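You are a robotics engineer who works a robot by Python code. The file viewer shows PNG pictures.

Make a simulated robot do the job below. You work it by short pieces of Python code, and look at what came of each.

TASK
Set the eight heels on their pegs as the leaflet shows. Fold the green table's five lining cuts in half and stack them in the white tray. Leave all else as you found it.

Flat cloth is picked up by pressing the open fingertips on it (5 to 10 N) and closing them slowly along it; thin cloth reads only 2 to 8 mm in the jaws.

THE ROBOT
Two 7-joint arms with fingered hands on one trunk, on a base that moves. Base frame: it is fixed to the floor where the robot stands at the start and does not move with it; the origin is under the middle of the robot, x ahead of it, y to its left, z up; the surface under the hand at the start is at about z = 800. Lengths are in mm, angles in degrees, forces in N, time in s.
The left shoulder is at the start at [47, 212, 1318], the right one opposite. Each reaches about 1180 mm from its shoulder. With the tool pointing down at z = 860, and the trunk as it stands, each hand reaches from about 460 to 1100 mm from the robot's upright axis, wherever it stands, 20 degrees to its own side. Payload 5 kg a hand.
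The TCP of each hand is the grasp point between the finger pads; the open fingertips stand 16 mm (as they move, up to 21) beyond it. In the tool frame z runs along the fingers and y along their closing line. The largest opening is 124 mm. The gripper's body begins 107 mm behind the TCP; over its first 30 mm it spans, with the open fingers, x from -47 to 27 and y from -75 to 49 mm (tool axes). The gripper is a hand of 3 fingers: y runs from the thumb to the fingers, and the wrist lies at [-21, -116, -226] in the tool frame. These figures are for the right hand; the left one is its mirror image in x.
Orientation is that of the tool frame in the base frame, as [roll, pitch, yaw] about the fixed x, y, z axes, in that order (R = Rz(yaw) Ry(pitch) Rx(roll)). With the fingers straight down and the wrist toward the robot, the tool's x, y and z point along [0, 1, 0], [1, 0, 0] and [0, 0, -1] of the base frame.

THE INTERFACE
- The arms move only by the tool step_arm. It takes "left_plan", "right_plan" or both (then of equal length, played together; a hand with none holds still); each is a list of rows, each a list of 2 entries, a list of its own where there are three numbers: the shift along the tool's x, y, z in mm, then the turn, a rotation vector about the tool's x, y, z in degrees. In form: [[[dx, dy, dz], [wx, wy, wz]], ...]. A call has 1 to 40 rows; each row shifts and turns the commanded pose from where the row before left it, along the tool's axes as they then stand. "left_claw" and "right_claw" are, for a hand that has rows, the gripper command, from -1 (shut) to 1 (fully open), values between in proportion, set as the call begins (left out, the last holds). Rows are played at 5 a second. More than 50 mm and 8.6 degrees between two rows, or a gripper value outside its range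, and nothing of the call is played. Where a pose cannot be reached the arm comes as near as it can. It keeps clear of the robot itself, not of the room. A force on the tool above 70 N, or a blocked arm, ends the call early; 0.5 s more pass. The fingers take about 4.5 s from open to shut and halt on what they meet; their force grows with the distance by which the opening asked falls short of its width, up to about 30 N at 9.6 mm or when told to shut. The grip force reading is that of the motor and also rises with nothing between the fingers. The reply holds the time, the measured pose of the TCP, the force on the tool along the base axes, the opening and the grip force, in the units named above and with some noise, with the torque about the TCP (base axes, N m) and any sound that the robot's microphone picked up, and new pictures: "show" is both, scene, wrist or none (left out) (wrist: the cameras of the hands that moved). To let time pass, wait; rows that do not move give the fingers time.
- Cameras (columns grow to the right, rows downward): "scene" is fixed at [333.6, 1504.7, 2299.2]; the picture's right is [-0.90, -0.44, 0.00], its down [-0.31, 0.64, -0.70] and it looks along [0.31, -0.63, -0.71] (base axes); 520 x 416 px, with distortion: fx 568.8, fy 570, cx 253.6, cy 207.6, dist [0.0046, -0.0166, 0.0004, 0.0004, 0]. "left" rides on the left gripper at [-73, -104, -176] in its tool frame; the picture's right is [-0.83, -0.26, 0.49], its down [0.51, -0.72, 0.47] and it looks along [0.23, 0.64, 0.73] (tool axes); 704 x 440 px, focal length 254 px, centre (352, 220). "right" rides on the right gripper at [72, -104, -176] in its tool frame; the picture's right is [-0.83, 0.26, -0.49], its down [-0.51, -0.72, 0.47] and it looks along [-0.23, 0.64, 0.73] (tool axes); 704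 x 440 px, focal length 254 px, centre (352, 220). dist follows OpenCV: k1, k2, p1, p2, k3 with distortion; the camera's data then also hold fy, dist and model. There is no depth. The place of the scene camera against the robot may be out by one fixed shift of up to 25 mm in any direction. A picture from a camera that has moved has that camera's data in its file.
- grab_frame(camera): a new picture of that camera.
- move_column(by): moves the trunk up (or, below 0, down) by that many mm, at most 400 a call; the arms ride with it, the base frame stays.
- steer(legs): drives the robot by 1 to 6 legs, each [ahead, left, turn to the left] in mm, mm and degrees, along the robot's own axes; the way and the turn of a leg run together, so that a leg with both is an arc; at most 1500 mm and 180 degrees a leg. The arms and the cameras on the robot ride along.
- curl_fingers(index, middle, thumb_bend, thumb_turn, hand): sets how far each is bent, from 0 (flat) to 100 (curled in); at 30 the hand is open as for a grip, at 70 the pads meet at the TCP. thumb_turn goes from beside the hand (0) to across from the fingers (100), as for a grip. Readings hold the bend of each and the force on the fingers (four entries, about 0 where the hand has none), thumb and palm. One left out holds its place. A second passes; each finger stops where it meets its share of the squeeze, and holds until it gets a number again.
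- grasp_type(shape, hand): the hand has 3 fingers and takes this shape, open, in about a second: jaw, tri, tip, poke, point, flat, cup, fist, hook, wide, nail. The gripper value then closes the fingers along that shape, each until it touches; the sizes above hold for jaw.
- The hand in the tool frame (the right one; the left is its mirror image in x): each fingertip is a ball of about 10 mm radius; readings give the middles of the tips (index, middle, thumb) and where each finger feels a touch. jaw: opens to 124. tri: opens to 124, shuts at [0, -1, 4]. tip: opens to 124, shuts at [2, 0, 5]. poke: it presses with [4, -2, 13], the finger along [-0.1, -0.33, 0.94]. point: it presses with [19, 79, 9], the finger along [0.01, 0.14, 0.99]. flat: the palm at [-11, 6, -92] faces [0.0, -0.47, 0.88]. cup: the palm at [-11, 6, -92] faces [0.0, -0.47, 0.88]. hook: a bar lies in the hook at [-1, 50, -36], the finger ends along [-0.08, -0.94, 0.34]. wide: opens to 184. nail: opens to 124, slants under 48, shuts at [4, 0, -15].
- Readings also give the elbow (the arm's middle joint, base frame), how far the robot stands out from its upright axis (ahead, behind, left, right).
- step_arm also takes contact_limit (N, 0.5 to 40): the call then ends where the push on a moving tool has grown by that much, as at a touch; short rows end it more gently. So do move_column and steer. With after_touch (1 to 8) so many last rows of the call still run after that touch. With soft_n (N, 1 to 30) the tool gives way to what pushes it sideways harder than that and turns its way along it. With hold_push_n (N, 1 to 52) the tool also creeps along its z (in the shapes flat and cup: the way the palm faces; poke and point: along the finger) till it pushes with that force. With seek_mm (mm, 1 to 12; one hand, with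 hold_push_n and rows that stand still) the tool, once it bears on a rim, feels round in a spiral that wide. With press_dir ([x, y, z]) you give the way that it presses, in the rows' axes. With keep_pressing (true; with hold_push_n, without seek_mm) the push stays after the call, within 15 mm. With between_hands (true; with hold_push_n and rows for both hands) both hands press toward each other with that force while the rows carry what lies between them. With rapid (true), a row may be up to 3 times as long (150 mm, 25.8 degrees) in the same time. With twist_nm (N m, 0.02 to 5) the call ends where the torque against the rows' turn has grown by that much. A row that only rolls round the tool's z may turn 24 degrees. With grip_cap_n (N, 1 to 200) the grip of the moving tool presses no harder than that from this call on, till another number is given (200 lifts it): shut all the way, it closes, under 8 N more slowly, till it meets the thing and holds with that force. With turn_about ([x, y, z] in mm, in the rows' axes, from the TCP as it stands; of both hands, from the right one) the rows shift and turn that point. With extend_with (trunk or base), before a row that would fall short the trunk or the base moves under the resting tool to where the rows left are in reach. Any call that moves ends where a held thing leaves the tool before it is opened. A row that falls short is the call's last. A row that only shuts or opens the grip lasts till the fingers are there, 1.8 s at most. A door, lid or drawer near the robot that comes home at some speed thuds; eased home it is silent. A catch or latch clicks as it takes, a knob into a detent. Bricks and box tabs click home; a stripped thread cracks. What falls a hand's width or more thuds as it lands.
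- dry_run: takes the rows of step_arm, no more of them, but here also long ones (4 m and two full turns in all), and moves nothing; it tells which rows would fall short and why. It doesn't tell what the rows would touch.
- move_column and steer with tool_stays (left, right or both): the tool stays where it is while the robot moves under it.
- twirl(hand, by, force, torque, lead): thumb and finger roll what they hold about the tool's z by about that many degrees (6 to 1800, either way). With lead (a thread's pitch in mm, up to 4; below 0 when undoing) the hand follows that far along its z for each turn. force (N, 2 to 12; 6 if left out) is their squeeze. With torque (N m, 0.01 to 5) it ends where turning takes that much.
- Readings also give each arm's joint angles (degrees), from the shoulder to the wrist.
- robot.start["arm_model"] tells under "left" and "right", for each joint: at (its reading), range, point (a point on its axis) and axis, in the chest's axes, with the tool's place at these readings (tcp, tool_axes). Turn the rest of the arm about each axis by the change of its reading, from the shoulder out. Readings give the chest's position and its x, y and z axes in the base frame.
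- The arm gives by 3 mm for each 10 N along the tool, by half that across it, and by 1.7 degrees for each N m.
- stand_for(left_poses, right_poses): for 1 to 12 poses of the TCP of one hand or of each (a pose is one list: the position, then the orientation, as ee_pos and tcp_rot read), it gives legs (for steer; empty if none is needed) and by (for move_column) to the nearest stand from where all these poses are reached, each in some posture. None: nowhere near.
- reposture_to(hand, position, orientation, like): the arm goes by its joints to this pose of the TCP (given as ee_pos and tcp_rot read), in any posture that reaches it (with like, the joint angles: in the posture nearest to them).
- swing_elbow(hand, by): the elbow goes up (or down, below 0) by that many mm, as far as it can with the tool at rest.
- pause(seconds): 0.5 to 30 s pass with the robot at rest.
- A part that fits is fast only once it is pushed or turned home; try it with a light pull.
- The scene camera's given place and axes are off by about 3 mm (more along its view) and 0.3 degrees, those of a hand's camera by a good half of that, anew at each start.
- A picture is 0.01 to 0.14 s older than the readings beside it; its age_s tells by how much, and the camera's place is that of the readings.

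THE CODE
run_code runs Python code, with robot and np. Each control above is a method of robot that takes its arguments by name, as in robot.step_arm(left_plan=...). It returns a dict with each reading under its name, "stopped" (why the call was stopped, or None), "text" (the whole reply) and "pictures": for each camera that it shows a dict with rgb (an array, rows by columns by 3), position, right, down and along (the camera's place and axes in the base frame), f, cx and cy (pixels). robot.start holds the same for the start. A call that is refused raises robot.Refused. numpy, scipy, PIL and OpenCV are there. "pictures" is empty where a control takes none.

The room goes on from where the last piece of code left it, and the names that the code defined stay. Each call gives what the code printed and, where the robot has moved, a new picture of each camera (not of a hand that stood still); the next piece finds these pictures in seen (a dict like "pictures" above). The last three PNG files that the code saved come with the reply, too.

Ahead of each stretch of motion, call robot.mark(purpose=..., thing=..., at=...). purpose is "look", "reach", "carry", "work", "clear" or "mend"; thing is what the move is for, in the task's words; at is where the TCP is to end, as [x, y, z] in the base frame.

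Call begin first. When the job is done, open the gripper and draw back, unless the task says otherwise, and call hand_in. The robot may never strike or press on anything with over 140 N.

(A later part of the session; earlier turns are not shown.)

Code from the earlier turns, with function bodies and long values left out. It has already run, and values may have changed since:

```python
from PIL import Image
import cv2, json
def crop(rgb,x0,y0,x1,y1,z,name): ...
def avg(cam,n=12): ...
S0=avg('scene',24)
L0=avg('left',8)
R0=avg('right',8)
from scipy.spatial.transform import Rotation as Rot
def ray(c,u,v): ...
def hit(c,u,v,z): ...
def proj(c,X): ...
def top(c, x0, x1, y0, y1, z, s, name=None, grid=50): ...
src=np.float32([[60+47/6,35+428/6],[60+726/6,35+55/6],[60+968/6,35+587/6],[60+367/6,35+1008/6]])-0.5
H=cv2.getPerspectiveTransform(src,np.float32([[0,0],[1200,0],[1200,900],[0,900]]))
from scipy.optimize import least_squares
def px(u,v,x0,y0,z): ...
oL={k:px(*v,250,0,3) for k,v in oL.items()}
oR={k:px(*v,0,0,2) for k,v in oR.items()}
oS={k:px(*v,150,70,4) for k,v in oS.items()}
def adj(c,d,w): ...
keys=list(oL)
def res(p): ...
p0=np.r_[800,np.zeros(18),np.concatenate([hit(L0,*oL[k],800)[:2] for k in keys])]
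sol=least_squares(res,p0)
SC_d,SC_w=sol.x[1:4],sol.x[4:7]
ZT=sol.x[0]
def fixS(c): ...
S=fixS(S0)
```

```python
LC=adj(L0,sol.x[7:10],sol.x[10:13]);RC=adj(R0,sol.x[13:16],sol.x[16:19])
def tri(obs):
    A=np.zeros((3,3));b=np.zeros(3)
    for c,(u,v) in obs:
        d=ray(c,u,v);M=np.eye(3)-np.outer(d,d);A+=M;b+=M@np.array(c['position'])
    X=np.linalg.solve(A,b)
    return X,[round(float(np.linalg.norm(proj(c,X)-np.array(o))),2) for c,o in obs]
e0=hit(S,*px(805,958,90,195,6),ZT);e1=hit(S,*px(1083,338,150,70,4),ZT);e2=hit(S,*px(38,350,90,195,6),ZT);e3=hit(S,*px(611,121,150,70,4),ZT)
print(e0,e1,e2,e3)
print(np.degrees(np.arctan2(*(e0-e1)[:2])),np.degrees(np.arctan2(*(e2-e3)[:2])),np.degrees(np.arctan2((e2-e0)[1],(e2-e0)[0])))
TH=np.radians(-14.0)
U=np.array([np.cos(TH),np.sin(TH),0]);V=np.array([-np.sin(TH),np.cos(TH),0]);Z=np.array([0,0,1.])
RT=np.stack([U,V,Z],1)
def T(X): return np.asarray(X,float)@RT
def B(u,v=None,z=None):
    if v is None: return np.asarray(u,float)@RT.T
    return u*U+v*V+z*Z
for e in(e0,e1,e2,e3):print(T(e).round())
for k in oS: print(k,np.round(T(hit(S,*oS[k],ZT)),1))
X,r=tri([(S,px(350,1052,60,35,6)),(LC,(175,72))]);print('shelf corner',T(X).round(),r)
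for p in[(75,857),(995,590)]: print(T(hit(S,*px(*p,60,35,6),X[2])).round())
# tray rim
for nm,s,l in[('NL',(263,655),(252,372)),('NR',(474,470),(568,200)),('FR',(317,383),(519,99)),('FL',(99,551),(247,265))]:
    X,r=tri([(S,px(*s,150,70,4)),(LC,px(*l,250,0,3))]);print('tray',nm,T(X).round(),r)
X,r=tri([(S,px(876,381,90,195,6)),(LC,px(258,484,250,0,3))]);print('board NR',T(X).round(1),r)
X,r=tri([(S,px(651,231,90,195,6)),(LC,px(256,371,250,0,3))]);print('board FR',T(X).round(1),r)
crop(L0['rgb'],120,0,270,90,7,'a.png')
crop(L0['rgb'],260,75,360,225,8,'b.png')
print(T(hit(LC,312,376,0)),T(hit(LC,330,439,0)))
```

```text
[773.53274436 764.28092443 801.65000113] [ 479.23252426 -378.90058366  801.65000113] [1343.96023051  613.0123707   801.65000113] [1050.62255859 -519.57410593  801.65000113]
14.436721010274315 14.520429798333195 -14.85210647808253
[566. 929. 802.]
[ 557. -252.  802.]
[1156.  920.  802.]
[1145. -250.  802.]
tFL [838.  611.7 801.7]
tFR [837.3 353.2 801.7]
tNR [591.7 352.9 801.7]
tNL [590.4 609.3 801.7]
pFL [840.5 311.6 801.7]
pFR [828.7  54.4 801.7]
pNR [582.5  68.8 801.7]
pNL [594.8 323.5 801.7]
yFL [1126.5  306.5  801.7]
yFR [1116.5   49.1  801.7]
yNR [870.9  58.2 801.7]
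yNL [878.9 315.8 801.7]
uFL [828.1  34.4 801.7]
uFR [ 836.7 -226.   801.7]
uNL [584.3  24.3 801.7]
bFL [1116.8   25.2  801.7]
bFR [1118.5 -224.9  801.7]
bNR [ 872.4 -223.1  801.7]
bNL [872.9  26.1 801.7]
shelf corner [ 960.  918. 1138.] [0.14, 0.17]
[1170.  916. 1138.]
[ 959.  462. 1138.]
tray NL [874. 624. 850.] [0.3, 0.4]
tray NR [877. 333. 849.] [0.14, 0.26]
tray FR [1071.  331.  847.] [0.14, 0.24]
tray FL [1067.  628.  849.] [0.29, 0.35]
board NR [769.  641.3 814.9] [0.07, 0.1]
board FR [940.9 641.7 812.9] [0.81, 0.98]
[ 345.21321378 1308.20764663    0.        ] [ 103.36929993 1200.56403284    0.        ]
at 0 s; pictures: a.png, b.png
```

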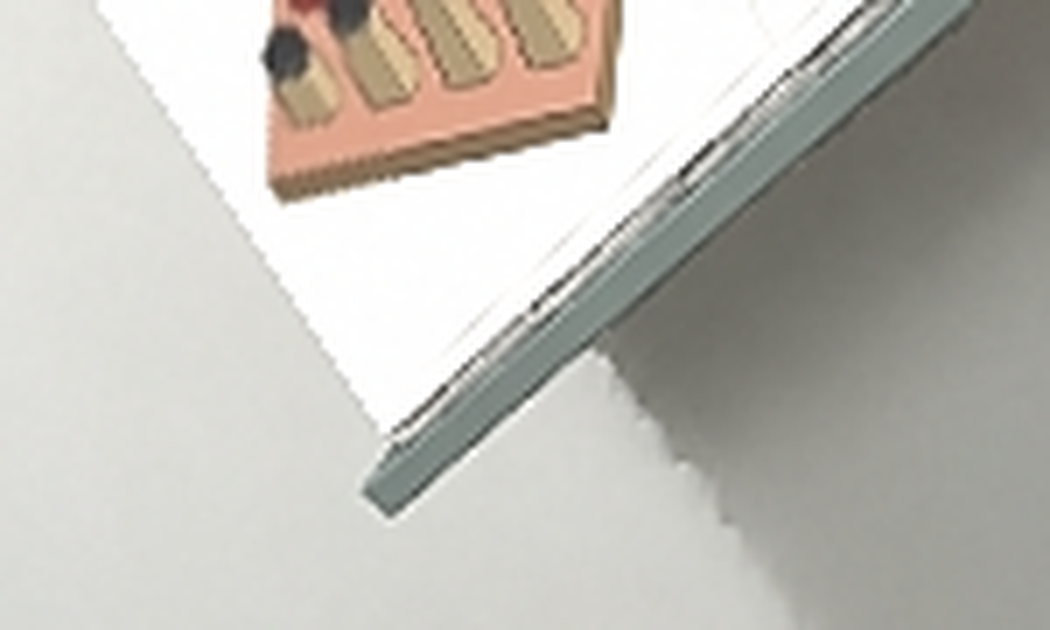

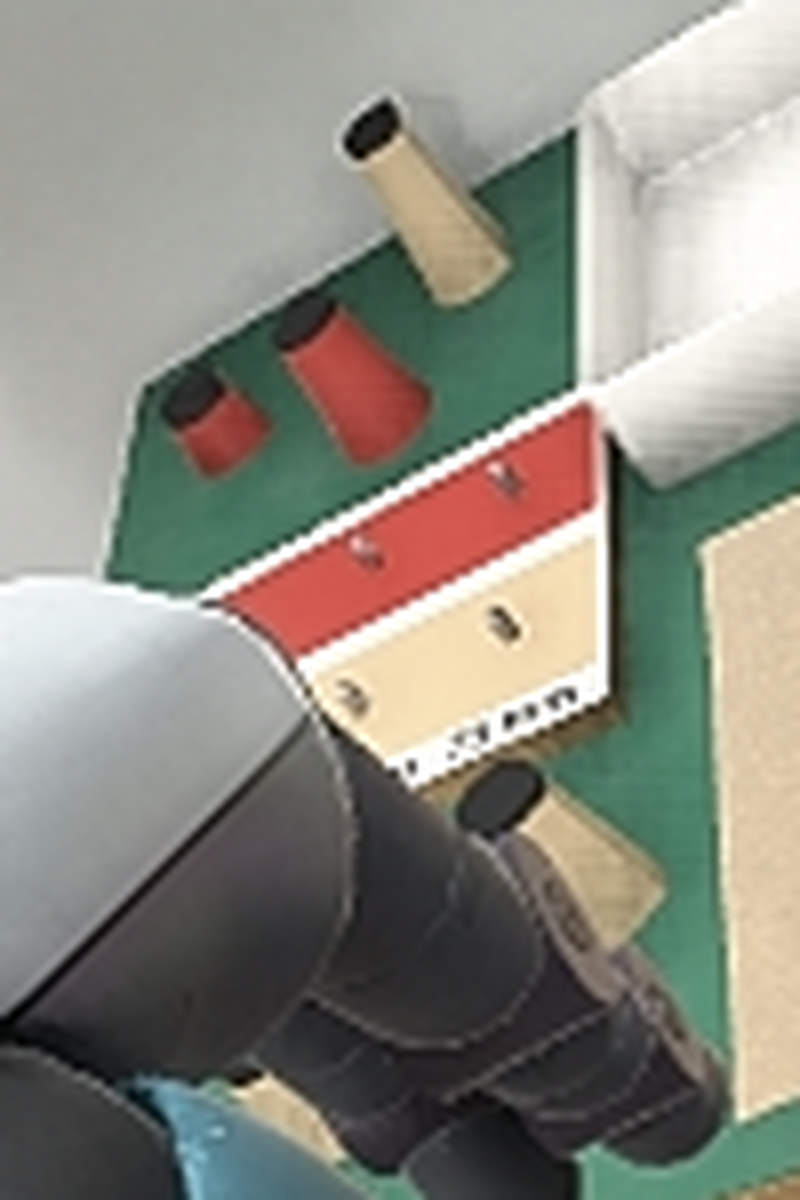

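```python
TH=np.radians(-14.4)
U=np.array([np.cos(TH),np.sin(TH),0]);V=np.array([-np.sin(TH),np.cos(TH),0]);RT=np.stack([U,V,Z],1)
def topT(c,u0,u1,v0,v1,z,s,name=None,grid=50,gain=1,gam=1):
    xs=u1-np.arange(int((u1-u0)*s))/s;ys=v1-np.arange(int((v1-v0)*s))/s
    X,Y=np.meshgrid(xs,ys,indexing='ij')
    uv=np.nan_to_num(proj(c,B(np.stack([X,Y,np.full_like(X,z)],-1))),nan=-10).astype(np.float32)
    im=cv2.remap(c['rgb'],uv[...,0],uv[...,1],cv2.INTER_CUBIC)
    if gain!=1 or gam!=1: im=np.clip(255*(im/255.)**gam*gain,0,255).astype(np.uint8)
    if grid:
        ov=im.copy()
        for x in np.arange(np.ceil(u0/grid)*grid,u1,grid):
            r=int(round((u1-x)*s));cv2.line(ov,(0,r),(im.shape[1],r),(0,255,255),1)
        for y in np.arange(np.ceil(v0/grid)*grid,v1,grid):
            r=int(round((v1-y)*s));cv2.line(ov,(r,0),(r,im.shape[0]),(0,255,255),1)
        im=cv2.addWeighted(ov,.25,im,.75,0)
        for x in np.arange(np.ceil(u0/grid)*grid,u1,grid):
            r=int(round((u1-x)*s));cv2.putText(im,str(int(x)),(2,r-2),0,.4,(0,0,255),1)
        for y in np.arange(np.ceil(v0/grid)*grid,v1,grid):
            r=int(round((v1-y)*s));cv2.putText(im,str(int(y)),(r+2,12),0,.4,(0,0,255),1)
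    if name: Image.fromarray(im).save(name)
    return im
S1=fixS(avg('scene',60))
tops={'r30':(231,320),'t75':(362,110),'r60':(410,237),'r45':(662,662),'r75':(762,531),'t30':(798,752),'t45':(895,587),'t60':(968,416)}
HP={}
ims=[]
for k,p in tops.items():
    h=int(k[1:]);X=T(hit(S,*px(*p,90,195,6),ZT+h));HP[k]=X;print(k,X.round(1))
    im=topT(S1,X[0]-45,X[0]+45,X[1]-45,X[1]+45,ZT+h,4,grid=0,gam=.6).copy();cv2.putText(im,k,(5,20),0,.7,(255,255,0),2);ims.append(im)
Image.fromarray(np.vstack([np.hstack(ims[:4]),np.hstack(ims[4:])])).save('a.png')
topT(S1,740,980,600,940,814,3.5,'b.png',20)
```

```text
r30 [1059.7  856.7  831.7]
t75 [1087.8  724.2  876.7]
r60 [1006.4  765.5  861.7]
r45 [708.5 873.5 846.7]
r75 [709.2 796.  876.7]
t30 [626.8 861.6 831.7]
t45 [648.6 762.3 846.7]
t60 [684.8 661.2 861.7]
at 0 s; pictures: a.png, b.png
```

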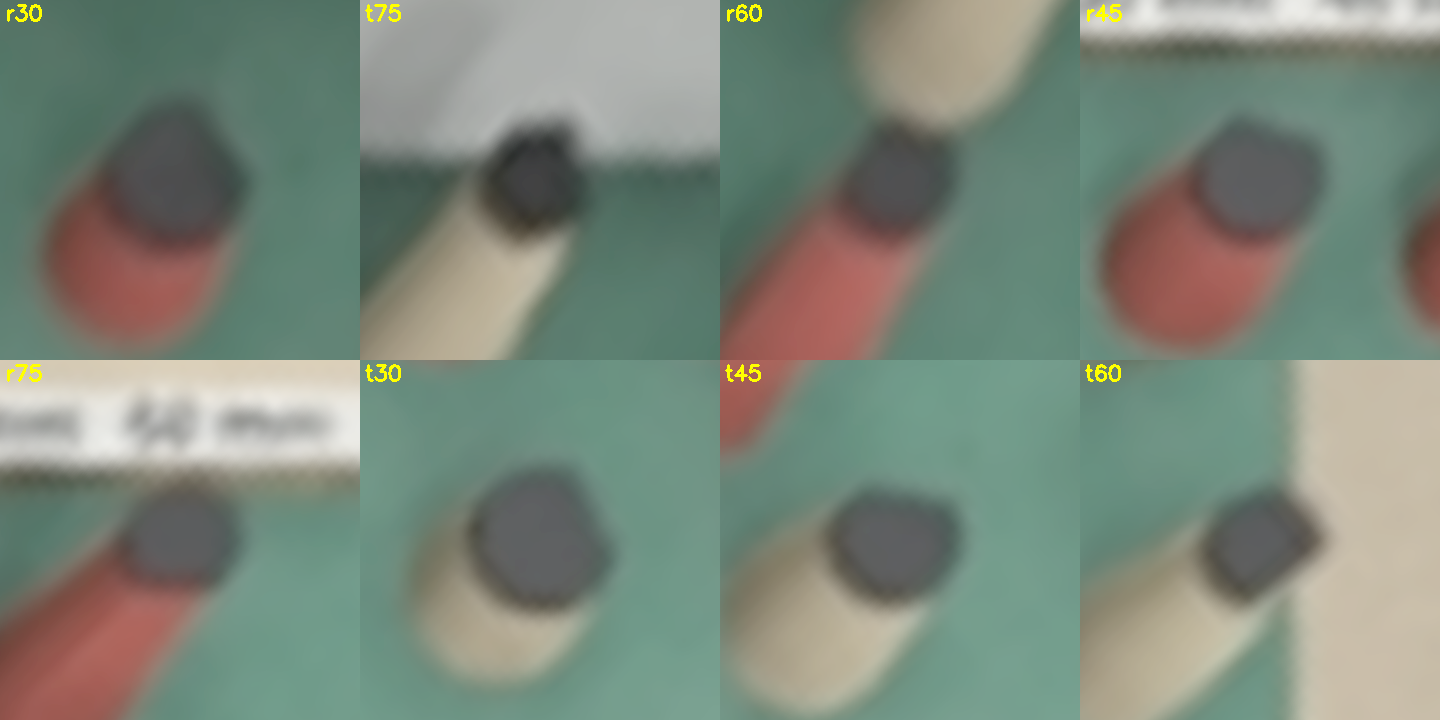

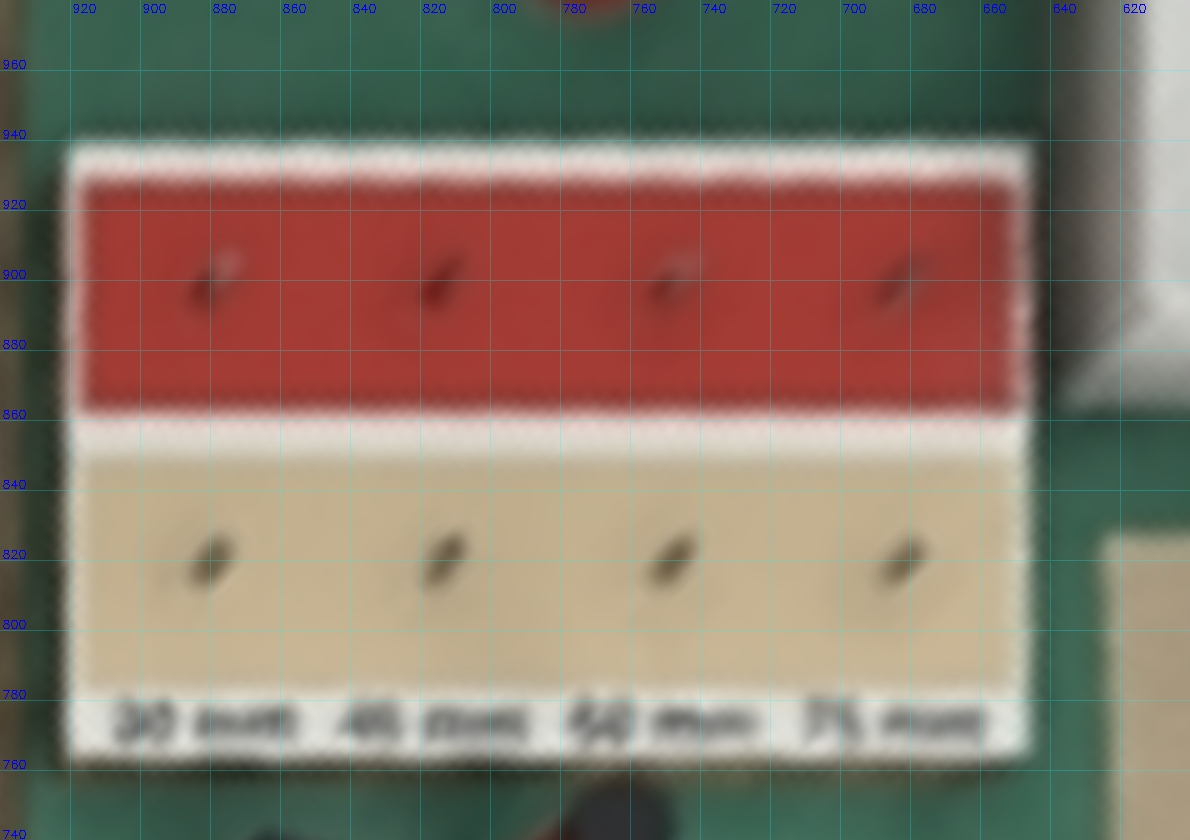

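```python
AM=robot.start['arm_model']
def rodr(a,t):
    K=np.array([[0,-a[2],a[1]],[a[2],0,-a[0]],[-a[1],a[0],0]]);return np.eye(3)+np.sin(t)*K+(1-np.cos(t))*K@K
def fk(h,q):
    m=AM[h];Rm=np.eye(3);t=np.zeros(3);pts=[];axs=[]
    for i in range(7):
        a=np.array(m['axis'][i]);a=a/np.linalg.norm(a);p=np.array(m['point'][i])
        pts.append(Rm@p+t);axs.append(Rm@a)
        Ri=rodr(a,np.radians(q[i]-m['at'][i]));t=Rm@(p-Ri@p)+t;Rm=Rm@Ri
    return Rm@np.array(m['tcp'])+t,Rm@np.array(m['tool_axes']).T,np.array(pts),np.array(axs)
CH=np.array(robot.start['chest axes']).T;CP=np.array(robot.start['chest position'])
for h in('left','right'):
    p,Rm,pts,_=fk(h,robot.start[h+'_joint angles']);print(CH@p+CP,CH@pts[3]+CP,CH@pts[5]+CP,Rm.T@(pts[5]-p),Rm.T@(pts[6]-p))
R0_=np.array([[0,1,0],[1,0,0],[0,0,-1.]]).T
def RtT(psi,tilt=0,roll=0):
    # tool orientation in table frame: yaw psi of tool y, tilt>0: fingers lean forward (wrist back and down)
    return Rot.from_euler('z',psi,degrees=True).as_matrix()@Rot.from_euler('x',roll,degrees=True).as_matrix()@Rot.from_euler('y',-tilt,degrees=True).as_matrix()@R0_
def ik(h,p,Rd,q0,ez=None):
    rg=np.array(AM[h]['range'])
    def f(q):
        a,b,pts,_=fk(h,q)
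        r=np.r_[(a-p)/10,Rot.from_matrix(b@Rd.T).as_rotvec()*30,0.002*(q-q0)]
        return r
    s=least_squares(f,np.clip(q0,rg[:,0]+2.01,rg[:,1]-2.01),bounds=(rg[:,0]+2,rg[:,1]-2),max_nfev=60)
    a,b,pts,_=fk(h,s.x)
    return s.x,np.linalg.norm(a-p)+10*np.degrees(np.linalg.norm(Rot.from_matrix(b@Rd.T).as_rotvec())),pts
def test(h,st,X,psis,tilt=0):
    q=np.array(robot.start[h+'_joint angles'])
    for psi in psis:
        p=CH.T@(np.array(X)-[st[0],st[1],0]-CP);Rd=CH.T@RtT(psi,tilt)
        q,e,pts=ik(h,p,Rd,q)
        print(psi,q.round(),round(e,1),'elbow',(CH@pts[3]+CP+[st[0],st[1],0]).round())
for X,ps in(((1060,857,820),(0,20,40,60)),((1088,724,840),(0,20)),((1006,765,835),(0,30,65,80)),((896,883,835),(0,-45,-90,-120)),((708,873,835),(0,40,70,100)),((648,762,835),(0,40,70,100)),((817,685,860),(0,-45,-90,-120))):
    print(X);test('left',(90,480),X,ps)
```

```text
[ 450.67425744  392.77047052 1035.01707608] [  -1.21933898  600.70940604 1041.42901528] [ 336.33560838  416.04038548 1261.05062562] [  21.30222 -115.77282 -225.51   ] [  21.35814  -82.618   -181.51478]
[598.0133107  -17.66920671 957.43058938] [ 274.02507145 -315.73496988  908.80994439] [ 484.34024662  -39.37321989 1183.99520221] [ -21.33482093 -115.78551765 -225.54788917] [ -21.38677  -82.62605 -181.58797]
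(1060, 857, 820)
0 [ 68.  18. -12.  47.  24. -58.  -5.] 0.0 elbow [ 503.  834. 1043.]
20 [ 66.  16. -11.  50.   6. -61.  21.] 0.0 elbow [ 502.  814. 1032.]
40 [ 68.  13. -12.  47.  -7. -67.  44.] 0.0 elbow [ 515.  789. 1039.]
60 [ 73.   9. -13.  38. -17. -74.  65.] 0.0 elbow [ 541.  762. 1070.]
(1088, 724, 840)
0 [ 71.  10. -16.  46.  16. -59.   5.] 0.0 elbow [ 530.  766. 1053.]
20 [ 70.   8. -16.  47.   0. -64.  30.] 0.0 elbow [ 531.  745. 1050.]
(1006, 765, 835)
0 [ 58.  18. -15.  68.  19. -67.   8.] 0.0 elbow [455. 827. 986.]
30 [ 58.  12. -14.  68.  -4. -76.  39.] 0.0 elbow [463. 782. 979.]
65 [ 64.   6. -14.  57. -21. -90.  71.] 0.0 elbow [ 502.  729. 1009.]
80 [ 69.   3. -13.  49. -25. -95.  84.] 0.0 elbow [ 526.  707. 1037.]
(896, 883, 835)
0 [ 45.  30.  -9.  85.  29. -70.   6.] 0.0 elbow [350. 928. 959.]
-45 [ 52.  31.  -8.  71.  58. -78. -49.] 0.0 elbow [394. 933. 993.]
-90 [ 68.  28. -15.  45.  66. -98. -96.] 0.0 elbow [ 484.  907. 1066.]
-120 [  82.   22.  -25.   20.   60. -108. -130.] 0.1 elbow [ 553.  859. 1148.]
(708, 873, 835)
0 [ 19.  40.  -1. 114.  31. -73.  17.] 0.0 elbow [176. 996. 949.]
40 [ 23.  26.  -2. 116.   0. -92.  47.] 0.0 elbow [205. 901. 892.]
70 [  29.   18.   -4.  111.  -18. -108.   65.] 0.0 elbow [251. 836. 875.]
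100 [  36.   -2.    9.  103.  -46. -113.   70.] 0.0 elbow [313. 684. 872.]
(648, 762, 835)
0 [ 16.  34.  -8. 126.  20. -79.  25.] 0.0 elbow [150. 956. 918.]
40 [  19.   19.  -10.  126.  -10. -100.   51.] 0.0 elbow [174. 845. 865.]
70 [  23.    8.  -10.  120.  -30. -113.   65.] 0.0 elbow [211. 753. 848.]
100 [  29.  -14.    5.  112.  -58. -113.   70.] 0.0 elbow [254. 577. 868.]
(817, 685, 860)
0 [ 39.  22. -18. 106.  15. -83.  23.] 0.0 elbow [325. 864. 912.]
-45 [ 44.  27. -16.  97.  50. -79. -24.] 0.0 elbow [349. 903. 943.]
-90 [ 54.  26. -20.  81.  70. -95. -68.] 0.0 elbow [417. 890. 983.]
-120 [  62.   24.  -28.   70.   74. -109.  -94.] 0.0 elbow [ 466.  870. 1018.]
at 0 s; pictures: none, as the robot has not moved
```

```python
ST=dict(robot.start)
def upd(r,pr=True):
    for k,v in r.items():
        if k not in('pictures','text'): ST[k]=v
    if r.get('stopped'): print('STOPPED:',r['stopped'])
    return r
def pose(h):
    return T(ST[h+'_ee_pos']),RT.T@Rot.from_euler('xyz',ST[h+'_tcp_rot'],degrees=True).as_matrix()
def leg_to(u,v,hd=np.degrees(TH)):
    x,y,a=ST['robot x, y, heading'];d=B(u,v,0)[:2]-[x,y];th=np.radians(hd-a);m=np.radians(a)+th/2
    k=1 if abs(th)<1e-4 else (th/2)/np.sin(th/2)
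    return [float(k*(np.cos(m)*d[0]+np.sin(m)*d[1])),float(k*(-np.sin(m)*d[0]+np.cos(m)*d[1])),float(hd-a)]
lg=leg_to(110,490);print(lg)
robot.mark(purpose='reach',thing='heels',at=B(561,882,1035).tolist())
r=upd(robot.steer(legs=[lg]));print(r['text'])
print(T([*ST['robot x, y, heading'][:2],0]))
```

```text
[172.23766537132053, 470.1986532596668, -14.3]
t: 5.0
left_ee_pos: [764.4, 711.3, 1034.8]
left_tcp_rot: [-179.6, 0.4, 75.5]
left_contact_force: [0.0, -0.1, -0.2]
left_torque: [0.0, -0.01, 0.02]
left_finger_gap: 123.5
left_gripper_force: 0.1
left_shape: jaw
left_bend: [30.0, 30.0, 30.0, 97.0]
left_finger forces: [0.0, 0.0, 0.1, 0.0, 0.1, 0.1]
left_fingertips: [[-9.5, 71.4, 3.4], [15.4, 71.1, 5.1], [0.1, -72.1, 3.0]]
left_joint angles: [2.4, 52.4, 26.4, 143.4, 51.8, -89.4, 28.4]
left_elbow: [377.0, 1023.9, 1040.9]
right_ee_pos: [807.2, 277.4, 957.2]
right_tcp_rot: [-179.5, 0.0, 75.9]
right_contact_force: [-0.1, 0.3, -0.4]
right_torque: [-0.03, -0.06, -0.01]
right_finger_gap: 123.8
right_gripper_force: 0.0
right_shape: jaw
right_bend: [30.0, 30.0, 30.0, 97.0]
right_finger forces: [0.0, 0.1, 0.0, 0.0, 0.0, 0.1]
right_fingertips: [[8.7, 71.1, 4.5], [-16.0, 72.5, 4.8], [-0.3, -71.9, 2.4]]
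right_joint angles: [44.3, 15.1, -36.2, 125.1, 5.7, -107.1, 40.1]
right_elbow: [419.0, 67.9, 909.0]
trunk travel left (down, up): [-504.0, 59.0]
robot x, y, heading: [231.7, 441.9, -14.2]
stands out: [700.0, 260.0, 700.0, 400.0]
chest position: [258.6, 435.1, 1324.7]
chest axes: [[0.9173, -0.2324, -0.3232], [0.2456, 0.9694, -0.0002], [0.3134, -0.0792, 0.9463]]
[114.5246573  485.63834576   0.        ]
at 5 s; pictures: scene, right, left
```

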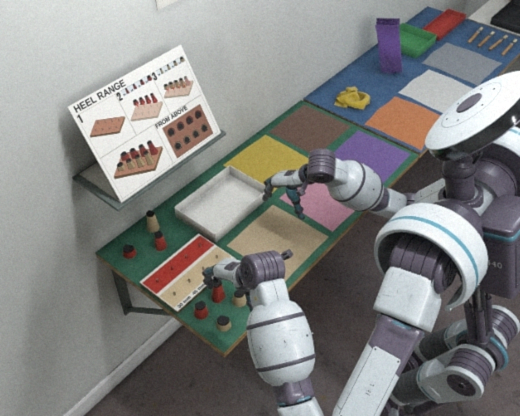

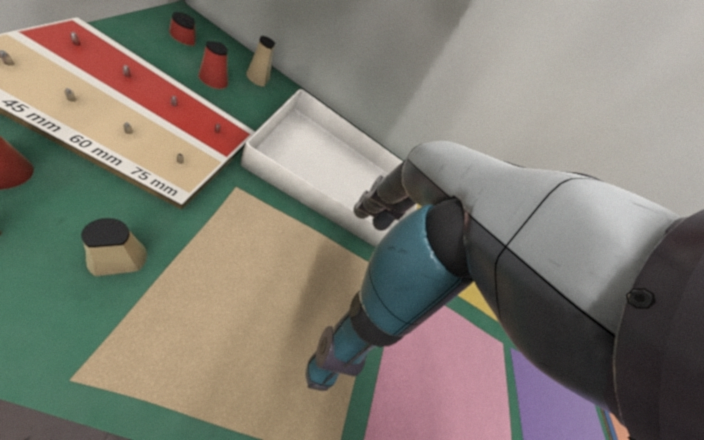

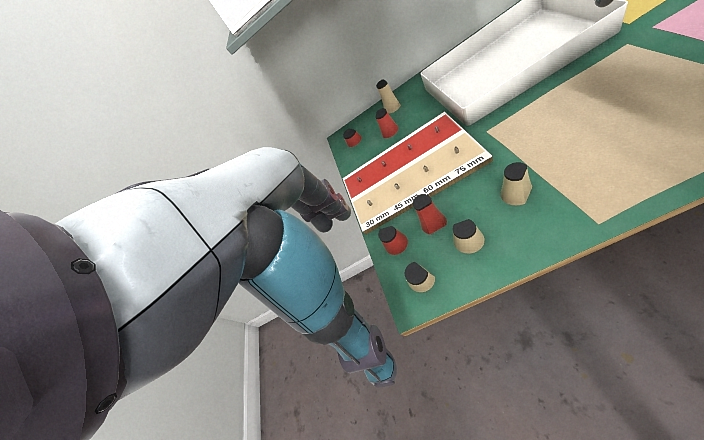

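```python
L1=avg('left',16);R1=avg('right',16);S2=fixS(avg('scene',24))
crop(L1['rgb'],330,70,550,300,5,'a.png')
crop(R1['rgb'],0,0,300,290,4,'b.png')
crop(S2['rgb'],190,130,400,380,5,'c.png')
```

```text
at 5 s; pictures: a.png, b.png, c.png
```

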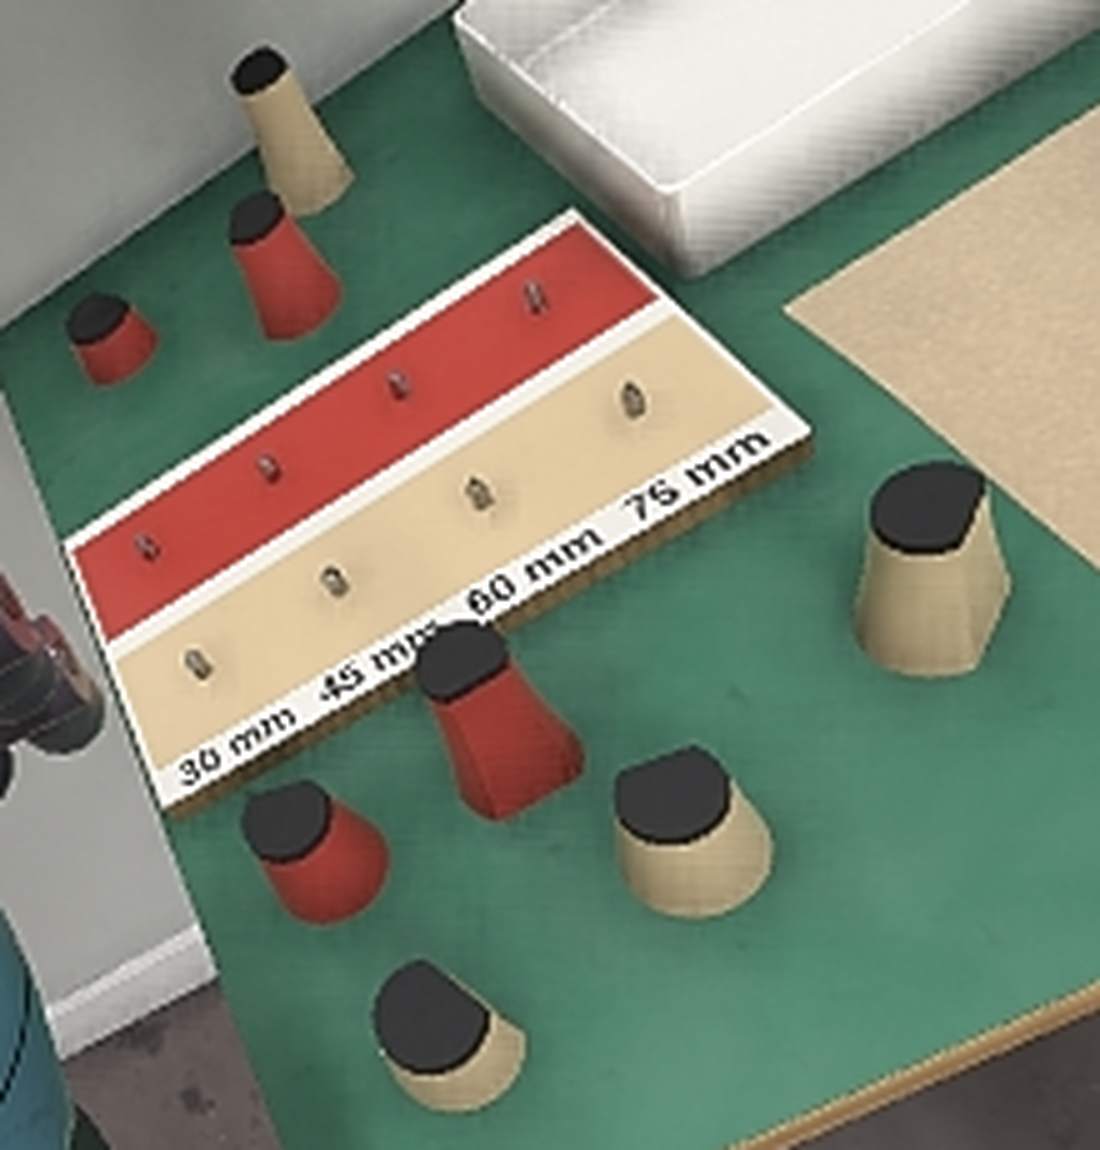

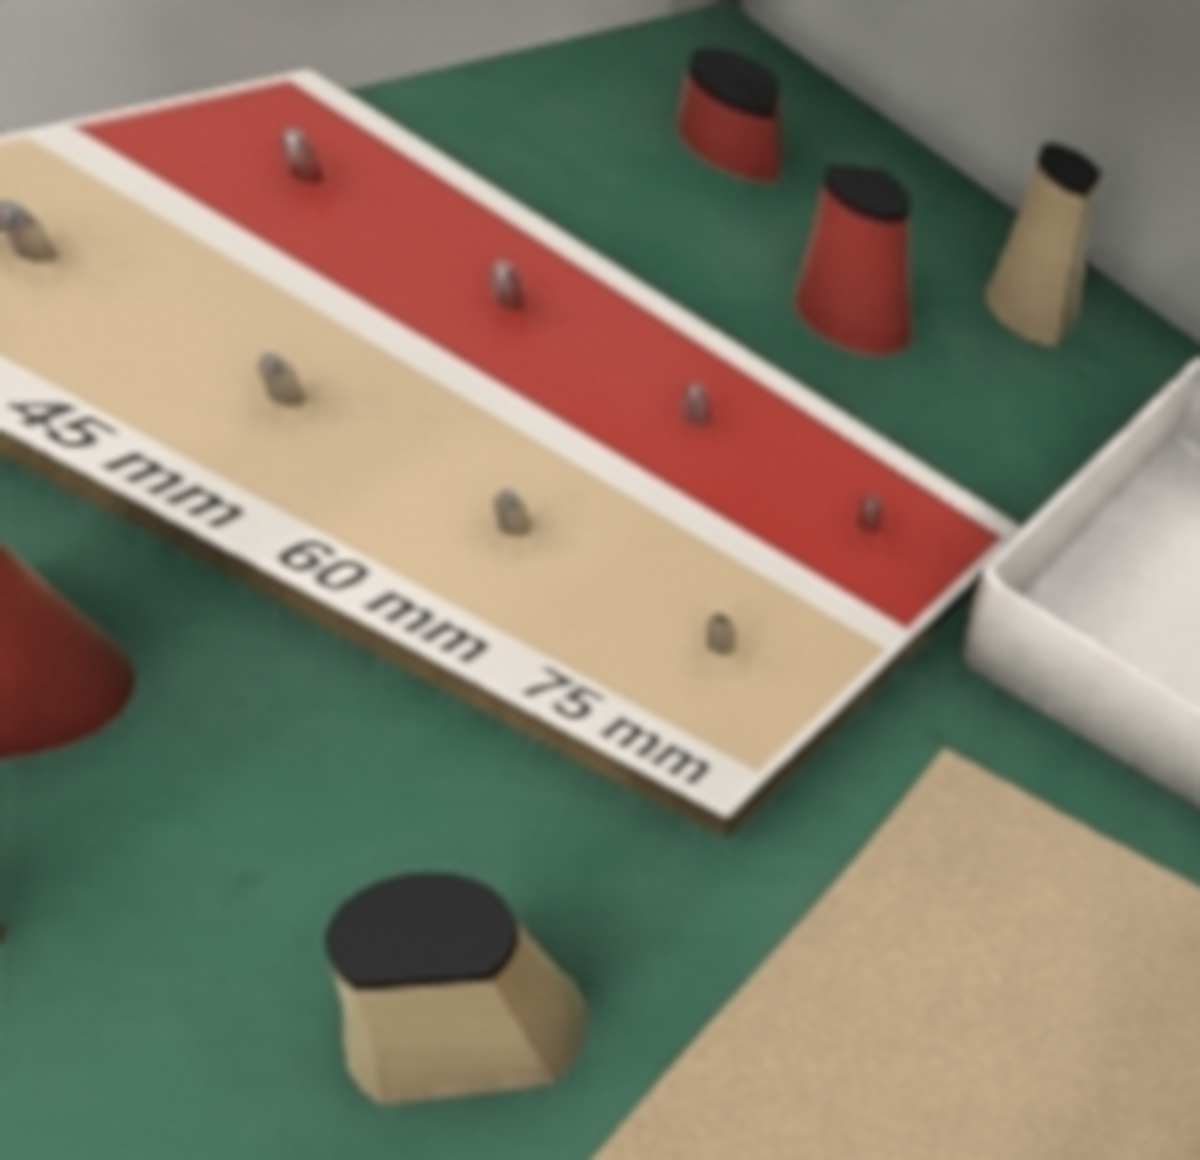

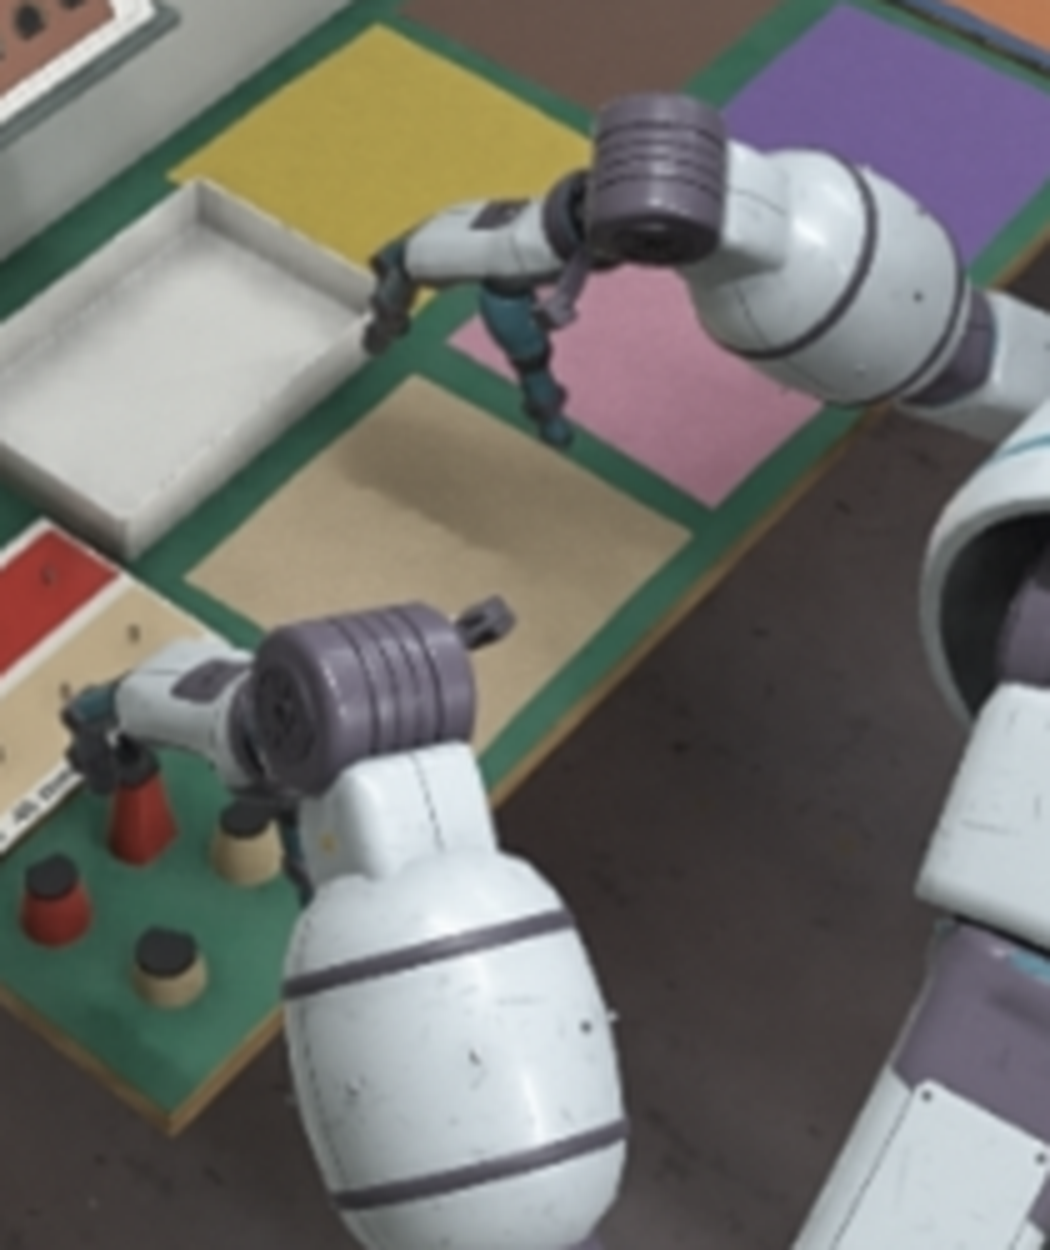

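```python
from scipy.ndimage import map_coordinates,gaussian_filter
from scipy.spatial import ConvexHull
def camT(c):
    c=dict(c)
    for k in('position','right','down','along'): c[k]=T(c[k])
    return c
def prep(c):
    if 'g' not in c:
        im=c['rgb'].astype(float)
        c['g']=[gaussian_filter(im[...,i],.5) for i in range(3)]
    return c
def edge_search(c,P,N,w):
    prep(c);ts=np.arange(-w-.75,w+.76,.25)
    Q=P[:,None,:]+ts[None,:,None]*N[:,None,:]
    val=np.stack([map_coordinates(g,[Q[...,1],Q[...,0]],order=1,mode='nearest') for g in c['g']],-1)
    G=np.linalg.norm(val[:,4:]-val[:,:-4],axis=-1);tt=ts[2:-2]
    i=np.clip(G.argmax(1),1,len(tt)-2);r=np.arange(len(P));gm=G[r,i]
    Wt=np.clip(G-.6*gm[:,None],0,None)*(np.abs(tt[None]-tt[i][:,None])<=1.3)
    t=(Wt*tt).sum(1)/(Wt.sum(1)+1e-9)
    H_,W_=c['rgb'].shape[:2]
    ok=(gm>10)&(np.abs(t)<w)&(P[:,0]>3)&(P[:,0]<W_-4)&(P[:,1]>3)&(P[:,1]<H_-4)
    return P+t[:,None]*N,ok
def Dout(R_,f,n=28,m=7):
    a=np.arccos(np.clip(f/R_,-1,1));t=np.linspace(a,2*np.pi-a,n)
    arc=np.stack([R_*np.cos(t),R_*np.sin(t)],1);s=np.linspace(0,1,m+2)[1:-1,None]
    return np.vstack([arc,arc[-1]*(1-s)+arc[0]*s])
def heel_local(sh):
    Rb,fb,Rt,ft,d,h=sh
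    b=Dout(Rb,fb);t=Dout(Rt,ft)+[d,0]
    return np.vstack([np.c_[b,np.zeros(len(b))],np.c_[t,np.full(len(t),h)]])
def place(L,p):  # p: u,v,z,yaw[,tu,tv]
    Rm=Rot.from_euler('z',p[3],degrees=True).as_matrix()
    if len(p)>4: Rm=Rot.from_rotvec(np.radians([p[4],p[5],0])).as_matrix()@Rm
    return L@Rm.T+np.array(p[:3])
def heel_contour(c,X):
    uv=proj(c,X);n=len(X)//2
    if np.isnan(uv).any(): return None
    W=[];N=[];kind=[]
    def add(i,j,s,tan,cen,k):
        w=np.zeros(2*n);w[i]+=1-s;w[j]+=s;nn=np.array([tan[1],-tan[0]]);nn/=np.linalg.norm(nn)+1e-9
        if nn@(w@uv-cen)<0: nn=-nn
        W.append(w);N.append(nn);kind.append(k)
    ct=uv[n:].mean(0);ca=uv.mean(0)
    for i in range(n):
        j=(i+1)%n;add(n+i,n+j,.5,uv[n+j]-uv[n+i],ct,0)
    hv=ConvexHull(uv).vertices
    for a,b in zip(hv,np.roll(hv,-1)):
        if a>=n and b>=n: continue
        Ln=np.linalg.norm(uv[a]-uv[b]);k=int(max(1,min(12,Ln//2)))
        for s in (np.arange(k)+.5)/k: add(a,b,s,uv[b]-uv[a],ca,1 if (a<n and b<n) else 2)
    return np.array(W),np.array(N),np.array(kind)
def draw(c,curves,name,box=None,z=5,pts=None):
    allp=np.vstack([proj(c,x) for x in curves])
    if box is None:
        x0,y0=np.maximum(np.nanmin(allp,0)-15,0).astype(int);x1,y1=(np.nanmax(allp,0)+15).astype(int)
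    else: x0,y0,x1,y1=box
    sub=c['rgb'][y0:y1,x0:x1]
    im=np.array(Image.fromarray(sub).resize((sub.shape[1]*z,sub.shape[0]*z),Image.BICUBIC))
    for x in curves:
        q=(proj(c,x)-[x0,y0]+.5)*z-.5
        if np.isnan(q).any(): continue
        cv2.polylines(im,[(q*16).astype(np.int32)],True,(0,255,255),1,cv2.LINE_AA,4)
    if pts is not None:
        for q in (pts-[x0,y0]+.5)*z-.5: cv2.circle(im,tuple(int(round(a)) for a in q),2,(255,255,0),-1)
    if name: Image.fromarray(im).save(name)
    return im
cL,cR,cS=camT(L1),camT(R1),camT(S1)
# pegs / board by hand picks first
pl={'r30':(147,547),'r45':(268,468),'r60':(399,384),'r75':(535,298),'t30':(199,664),'t45':(335,581),'t60':(481,494),'t75':(633,400)}
pr={'r30':(301,155),'r45':(506,285),'r60':(696,403),'r75':(870,513),'t30':(24,232),'t45':(280,380),'t60':(511,513),'t75':(720,635)}
for k in pl:
    X,e=tri([(cL,px(*pl[k],330,70,5)),(cR,px(*pr[k],0,0,4))]);print(k,X.round(1),e,hit(cL,*px(*pl[k],330,70,5),819).round(1),hit(cR,*px(*pr[k],0,0,4),819).round(1))
for nm,l,r_ in[('NR',(813,429),(727,819)),('FL',(61,545),(307,69)),('cloth',(782,309),(945,745))]:
    X,e=tri([(cL,px(*l,330,70,5)),(cR,px(*r_,0,0,4))]);print(nm,X.round(1),e)
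for nm,l in [('NR',(813,429)),('FL',(61,545)),('FR',(573,207)),('NL',(167,810))]: print(nm,hit(cL,*px(*l,330,70,5),812).round(1))
tl={'r30':(97,319),'t75':(259,70),'r60':(257,218),'r45':(288,821),'r75':(462,661),'t30':(431,1017),'t45':(672,797),'t60':(928,507)}
for k in tl:
    X,e=tri([(cL,px(*tl[k],330,70,5)),(cS,px(*tops[k],90,195,6))]);print(k,X.round(1),e,hit(cL,*px(*tl[k],330,70,5),800+int(k[1:])).round(1))
```

```text
r30 [886.6 878.6 828. ] [0.22, 0.41] [895.9 880.2 819. ] [895.5 889.1 819. ]
r45 [886.8 815.3 827.8] [0.04, 0.04] [896.5 815.4 819. ] [894.9 823.2 819. ]
r60 [886.1 750.7 828.7] [0.14, 0.22] [896.4 749.3 819. ] [895.3 757.5 819. ]
r75 [886.4 687.2 827.8] [0.18, 0.25] [895.6 684.5 819. ] [894.9 691.6 819. ]
t30 [809.3 879.  828.1] [0.08, 0.17] [817.4 880.6 819. ] [815.5 889.2 819. ]
t45 [809.5 815.1 827.8] [0.08, 0.14] [817.3 815.3 819. ] [815.4 823.2 819. ]
t60 [809.1 751.  827.8] [0.31, 0.51] [816.3 749.6 819. ] [815.5 757.4 819. ]
t75 [809.1 687.2 827.8] [0.13, 0.19] [816.7 684.4 819. ] [815.1 691.5 819. ]
NR [758.9 649.2 821.6] [0.04, 0.01]
FL [929.9 917.9 819.6] [0.1, 0.19]
cloth [827.3 619.7 809.2] [0.68, 0.91]
NR [766.2 645.3 812. ]
FL [938.6 920.  812. ]
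FR [940.  644.6 812. ]
NL [764.9 918.4 812. ]
r30 [1066.3  852.8  822.5] [0.21, 0.13] [1054.1  852.2  830. ]
t75 [1094.9  719.3  867.7] [0.17, 0.07] [1081.2  721.5  875. ]
r60 [1014.1  760.   851.1] [0.12, 0.05] [1000.3  761.3  860. ]
r45 [711.7 870.8 840.9] [0.09, 0.05] [709.1 870.1 845. ]
r75 [712.5 792.7 870.4] [0.05, 0.02] [709.1 793.  875. ]
t30 [630.4 858.3 824.6] [0.18, 0.09] [628.3 857.6 830. ]
t45 [648.5 762.1 846.1] [0.26, 0.12] [648.6 762.  845. ]
t60 [689.2 655.9 852.5] [0.27, 0.1] [684.1 659.3 860. ]
at 5 s; pictures: none, as the robot has not moved
```

```python
names=list(tl)
yaw0={'r30':-55,'t75':-78,'r60':-25,'r45':-20,'r75':175,'t30':-65,'t45':-10,'t60':-145}
ps={'r30':(883,896),}
tie=[] # (cam idx, kind, key, px)
bl={'NR':(813,429),'FL':(61,545),'FR':(573,207),'NL':(167,810)}
br={'NR':(727,819),'FL':(307,69)}
bs={'NR':(876,381),'FR':(651,231),'FL':(296,523),'NL':(526,699)}
for k in pl: tie+=[(0,k,px(*pl[k],330,70,5)),(1,k,px(*pr[k],0,0,4))]
for k in bl: tie.append((0,k,px(*bl[k],330,70,5)))
for k in br: tie.append((1,k,px(*br[k],0,0,4)))
for k in bs: tie.append((2,k,px(*bs[k],90,195,6)))
def board_pt(b,k):
    u,v,a,du,dv,Lu0,Lu1,Lv,zb,zp=b
    if k[0] in 'rt': p=[du/2*(1 if k[0]=='r' else -1),dv*(1.5-(int(k[1:])-30)/15),zp]
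    else: p=[Lu1 if k[0]=='F' else -Lu0,Lv*(1 if k[1]=='L' else -1),zb]
    return place(np.array([p]),[u,v,0,a])[0]
cams=[cL,cR,cS]
for c in cams: prep(c)
def unpack(p):
    cs=[adj(c,p[6*i:6*i+3],p[6*i+3:6*i+6]) for i,c in enumerate(cams)]
    b=p[18:28];H={}
    for i,k in enumerate(names):
        q=p[28+9*i:37+9*i];H[k]=(np.r_[q[0],q[1],800,q[2]],q[3:])
    return cs,b,H
p=np.r_[np.zeros(18),856,782,0,79,65,91,83,137,812,819]
for k in names:
    X=hit(cL,*px(*tl[k],330,70,5),800+int(k[1:]));h=int(k[1:]);rt={30:18,45:16.5,60:15,75:14}[h]
    p=np.r_[p,X[0],X[1],yaw0[k],22,16,rt,rt*.72,0,h]
pinit=p.copy()
def res(p,meas):
    cs,b,H=unpack(p);r=[]
    for i,k,o in tie: r+=list((proj(cs[i],board_pt(b,k))-o)/.15)
    for i in range(3): r+=list(p[6*i:6*i+3]/(3,3,10)[i])+list(p[6*i+3:6*i+6]/.25)
    r+=[(b[8]-812)/2]
    Xs={k:place(heel_local(H[k][1]),H[k][0]) for k in names}
    for k in names:
        j=28+9*names.index(k);r+=list((p[j:j+9]-pinit[j:j+9])/[20,20,30,3,3,3,3,2,2])
    r=[np.array(r)]
    for i,k,W,N,Q in meas: r.append(((proj(cs[i],W@Xs[k])-Q)*N).sum(1)/.4)
    return np.concatenate(r)
for i,k,o in []: pass
tie_top=[(i,k) for k in names for i in(0,2)]
s=least_squares(res,p,args=([],));p=s.x;print(p[:28].round(2))
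for it,w in enumerate((2.5,2,1.5,1.2,1.2)):
    cs,b,H=unpack(p);meas=[]
    for k in names:
        X=place(heel_local(H[k][1]),H[k][0])
        for i in range(3):
            if i==1 and k not in('r30','r60','t75','t60'): continue
            W,N,kind=heel_contour(cs[i],X);Q,ok=edge_search(cs[i],proj(cs[i],W@X),N,w)
            meas.append((i,k,W[ok],N[ok],Q[ok]))
    s=least_squares(res,p,args=(meas,),loss='soft_l1',max_nfev=8,x_scale='jac');p=s.x
cs,b,H=unpack(p);print(p[:28].round(2),np.sqrt(np.mean(s.fun**2)))
for k in names: print(k,H[k][0].round(1),H[k][1].round(1))
cv=lambda X:[X[:len(X)//2],X[len(X)//2:]]
_=draw(cs[0],sum([cv(place(heel_local(H[k][1]),H[k][0])) for k in names],[]),'a.png',(330,70,550,300),5)
_=draw(cs[1],sum([cv(place(heel_local(H[k][1]),H[k][0])) for k in names],[]),'b.png',(0,0,300,290),4)
```

```text
[-1.2300e+00  2.4400e+00  7.1000e-01  1.2000e-01  1.0000e-01  5.0000e-02
  8.2000e-01 -2.6100e+00 -1.4100e+00 -5.0000e-02 -2.0000e-02  1.3000e-01
  4.5000e+00  1.9400e+00 -4.4200e+00  1.0000e-02  7.0000e-02 -1.1000e-01
  8.5371e+02  7.8603e+02  7.0000e-02  7.9020e+01  6.5280e+01  9.0540e+01
  8.2670e+01  1.3669e+02  8.1249e+02  8.1993e+02]
[-1.6600e+00  1.8500e+00  1.5200e+00  5.0000e-02  6.0000e-02  7.0000e-02
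  2.7000e-01 -2.8900e+00 -5.6000e-01 -8.0000e-02 -1.1000e-01  1.2000e-01
  6.7600e+00  3.0000e-02 -6.6900e+00 -1.0000e-02  8.0000e-02 -1.5000e-01
  8.5320e+02  7.8509e+02  9.0000e-02  7.8920e+01  6.5160e+01  9.0510e+01
  8.2460e+01  1.3639e+02  8.1416e+02  8.2157e+02] 0.948390540241697
r30 [1060.   855.5  800.   -56. ] [22.2 15.1 20.  12.8  1.2 27.1]
t75 [1085.9  722.3  800.   -83.1] [22.  14.4 15.9  9.5  0.4 72.4]
r60 [1004.8  764.9  800.   -12.5] [21.7 15.8 15.7 14.8  1.1 56.9]
r45 [710.2 873.2 800.  -17.4] [22.2 15.9 16.9 13.9 -0.4 43.1]
r75 [708.  795.9 800.  180.9] [21.6 14.6 15.3 12.9 -1.8 73.8]
t30 [628.3 860.4 800.  -66.4] [22.8 16.1 19.  13.3 -0.2 28.5]
t45 [649.5 763.5 800.  -11.7] [22.9 15.8 16.7 13.5 -0.3 42.8]
t60 [ 683.5  659.4  800.  -141.3] [23.1 16.5 15.4 11.8 -1.3 56.8]
at 5 s; pictures: a.png, b.png
```

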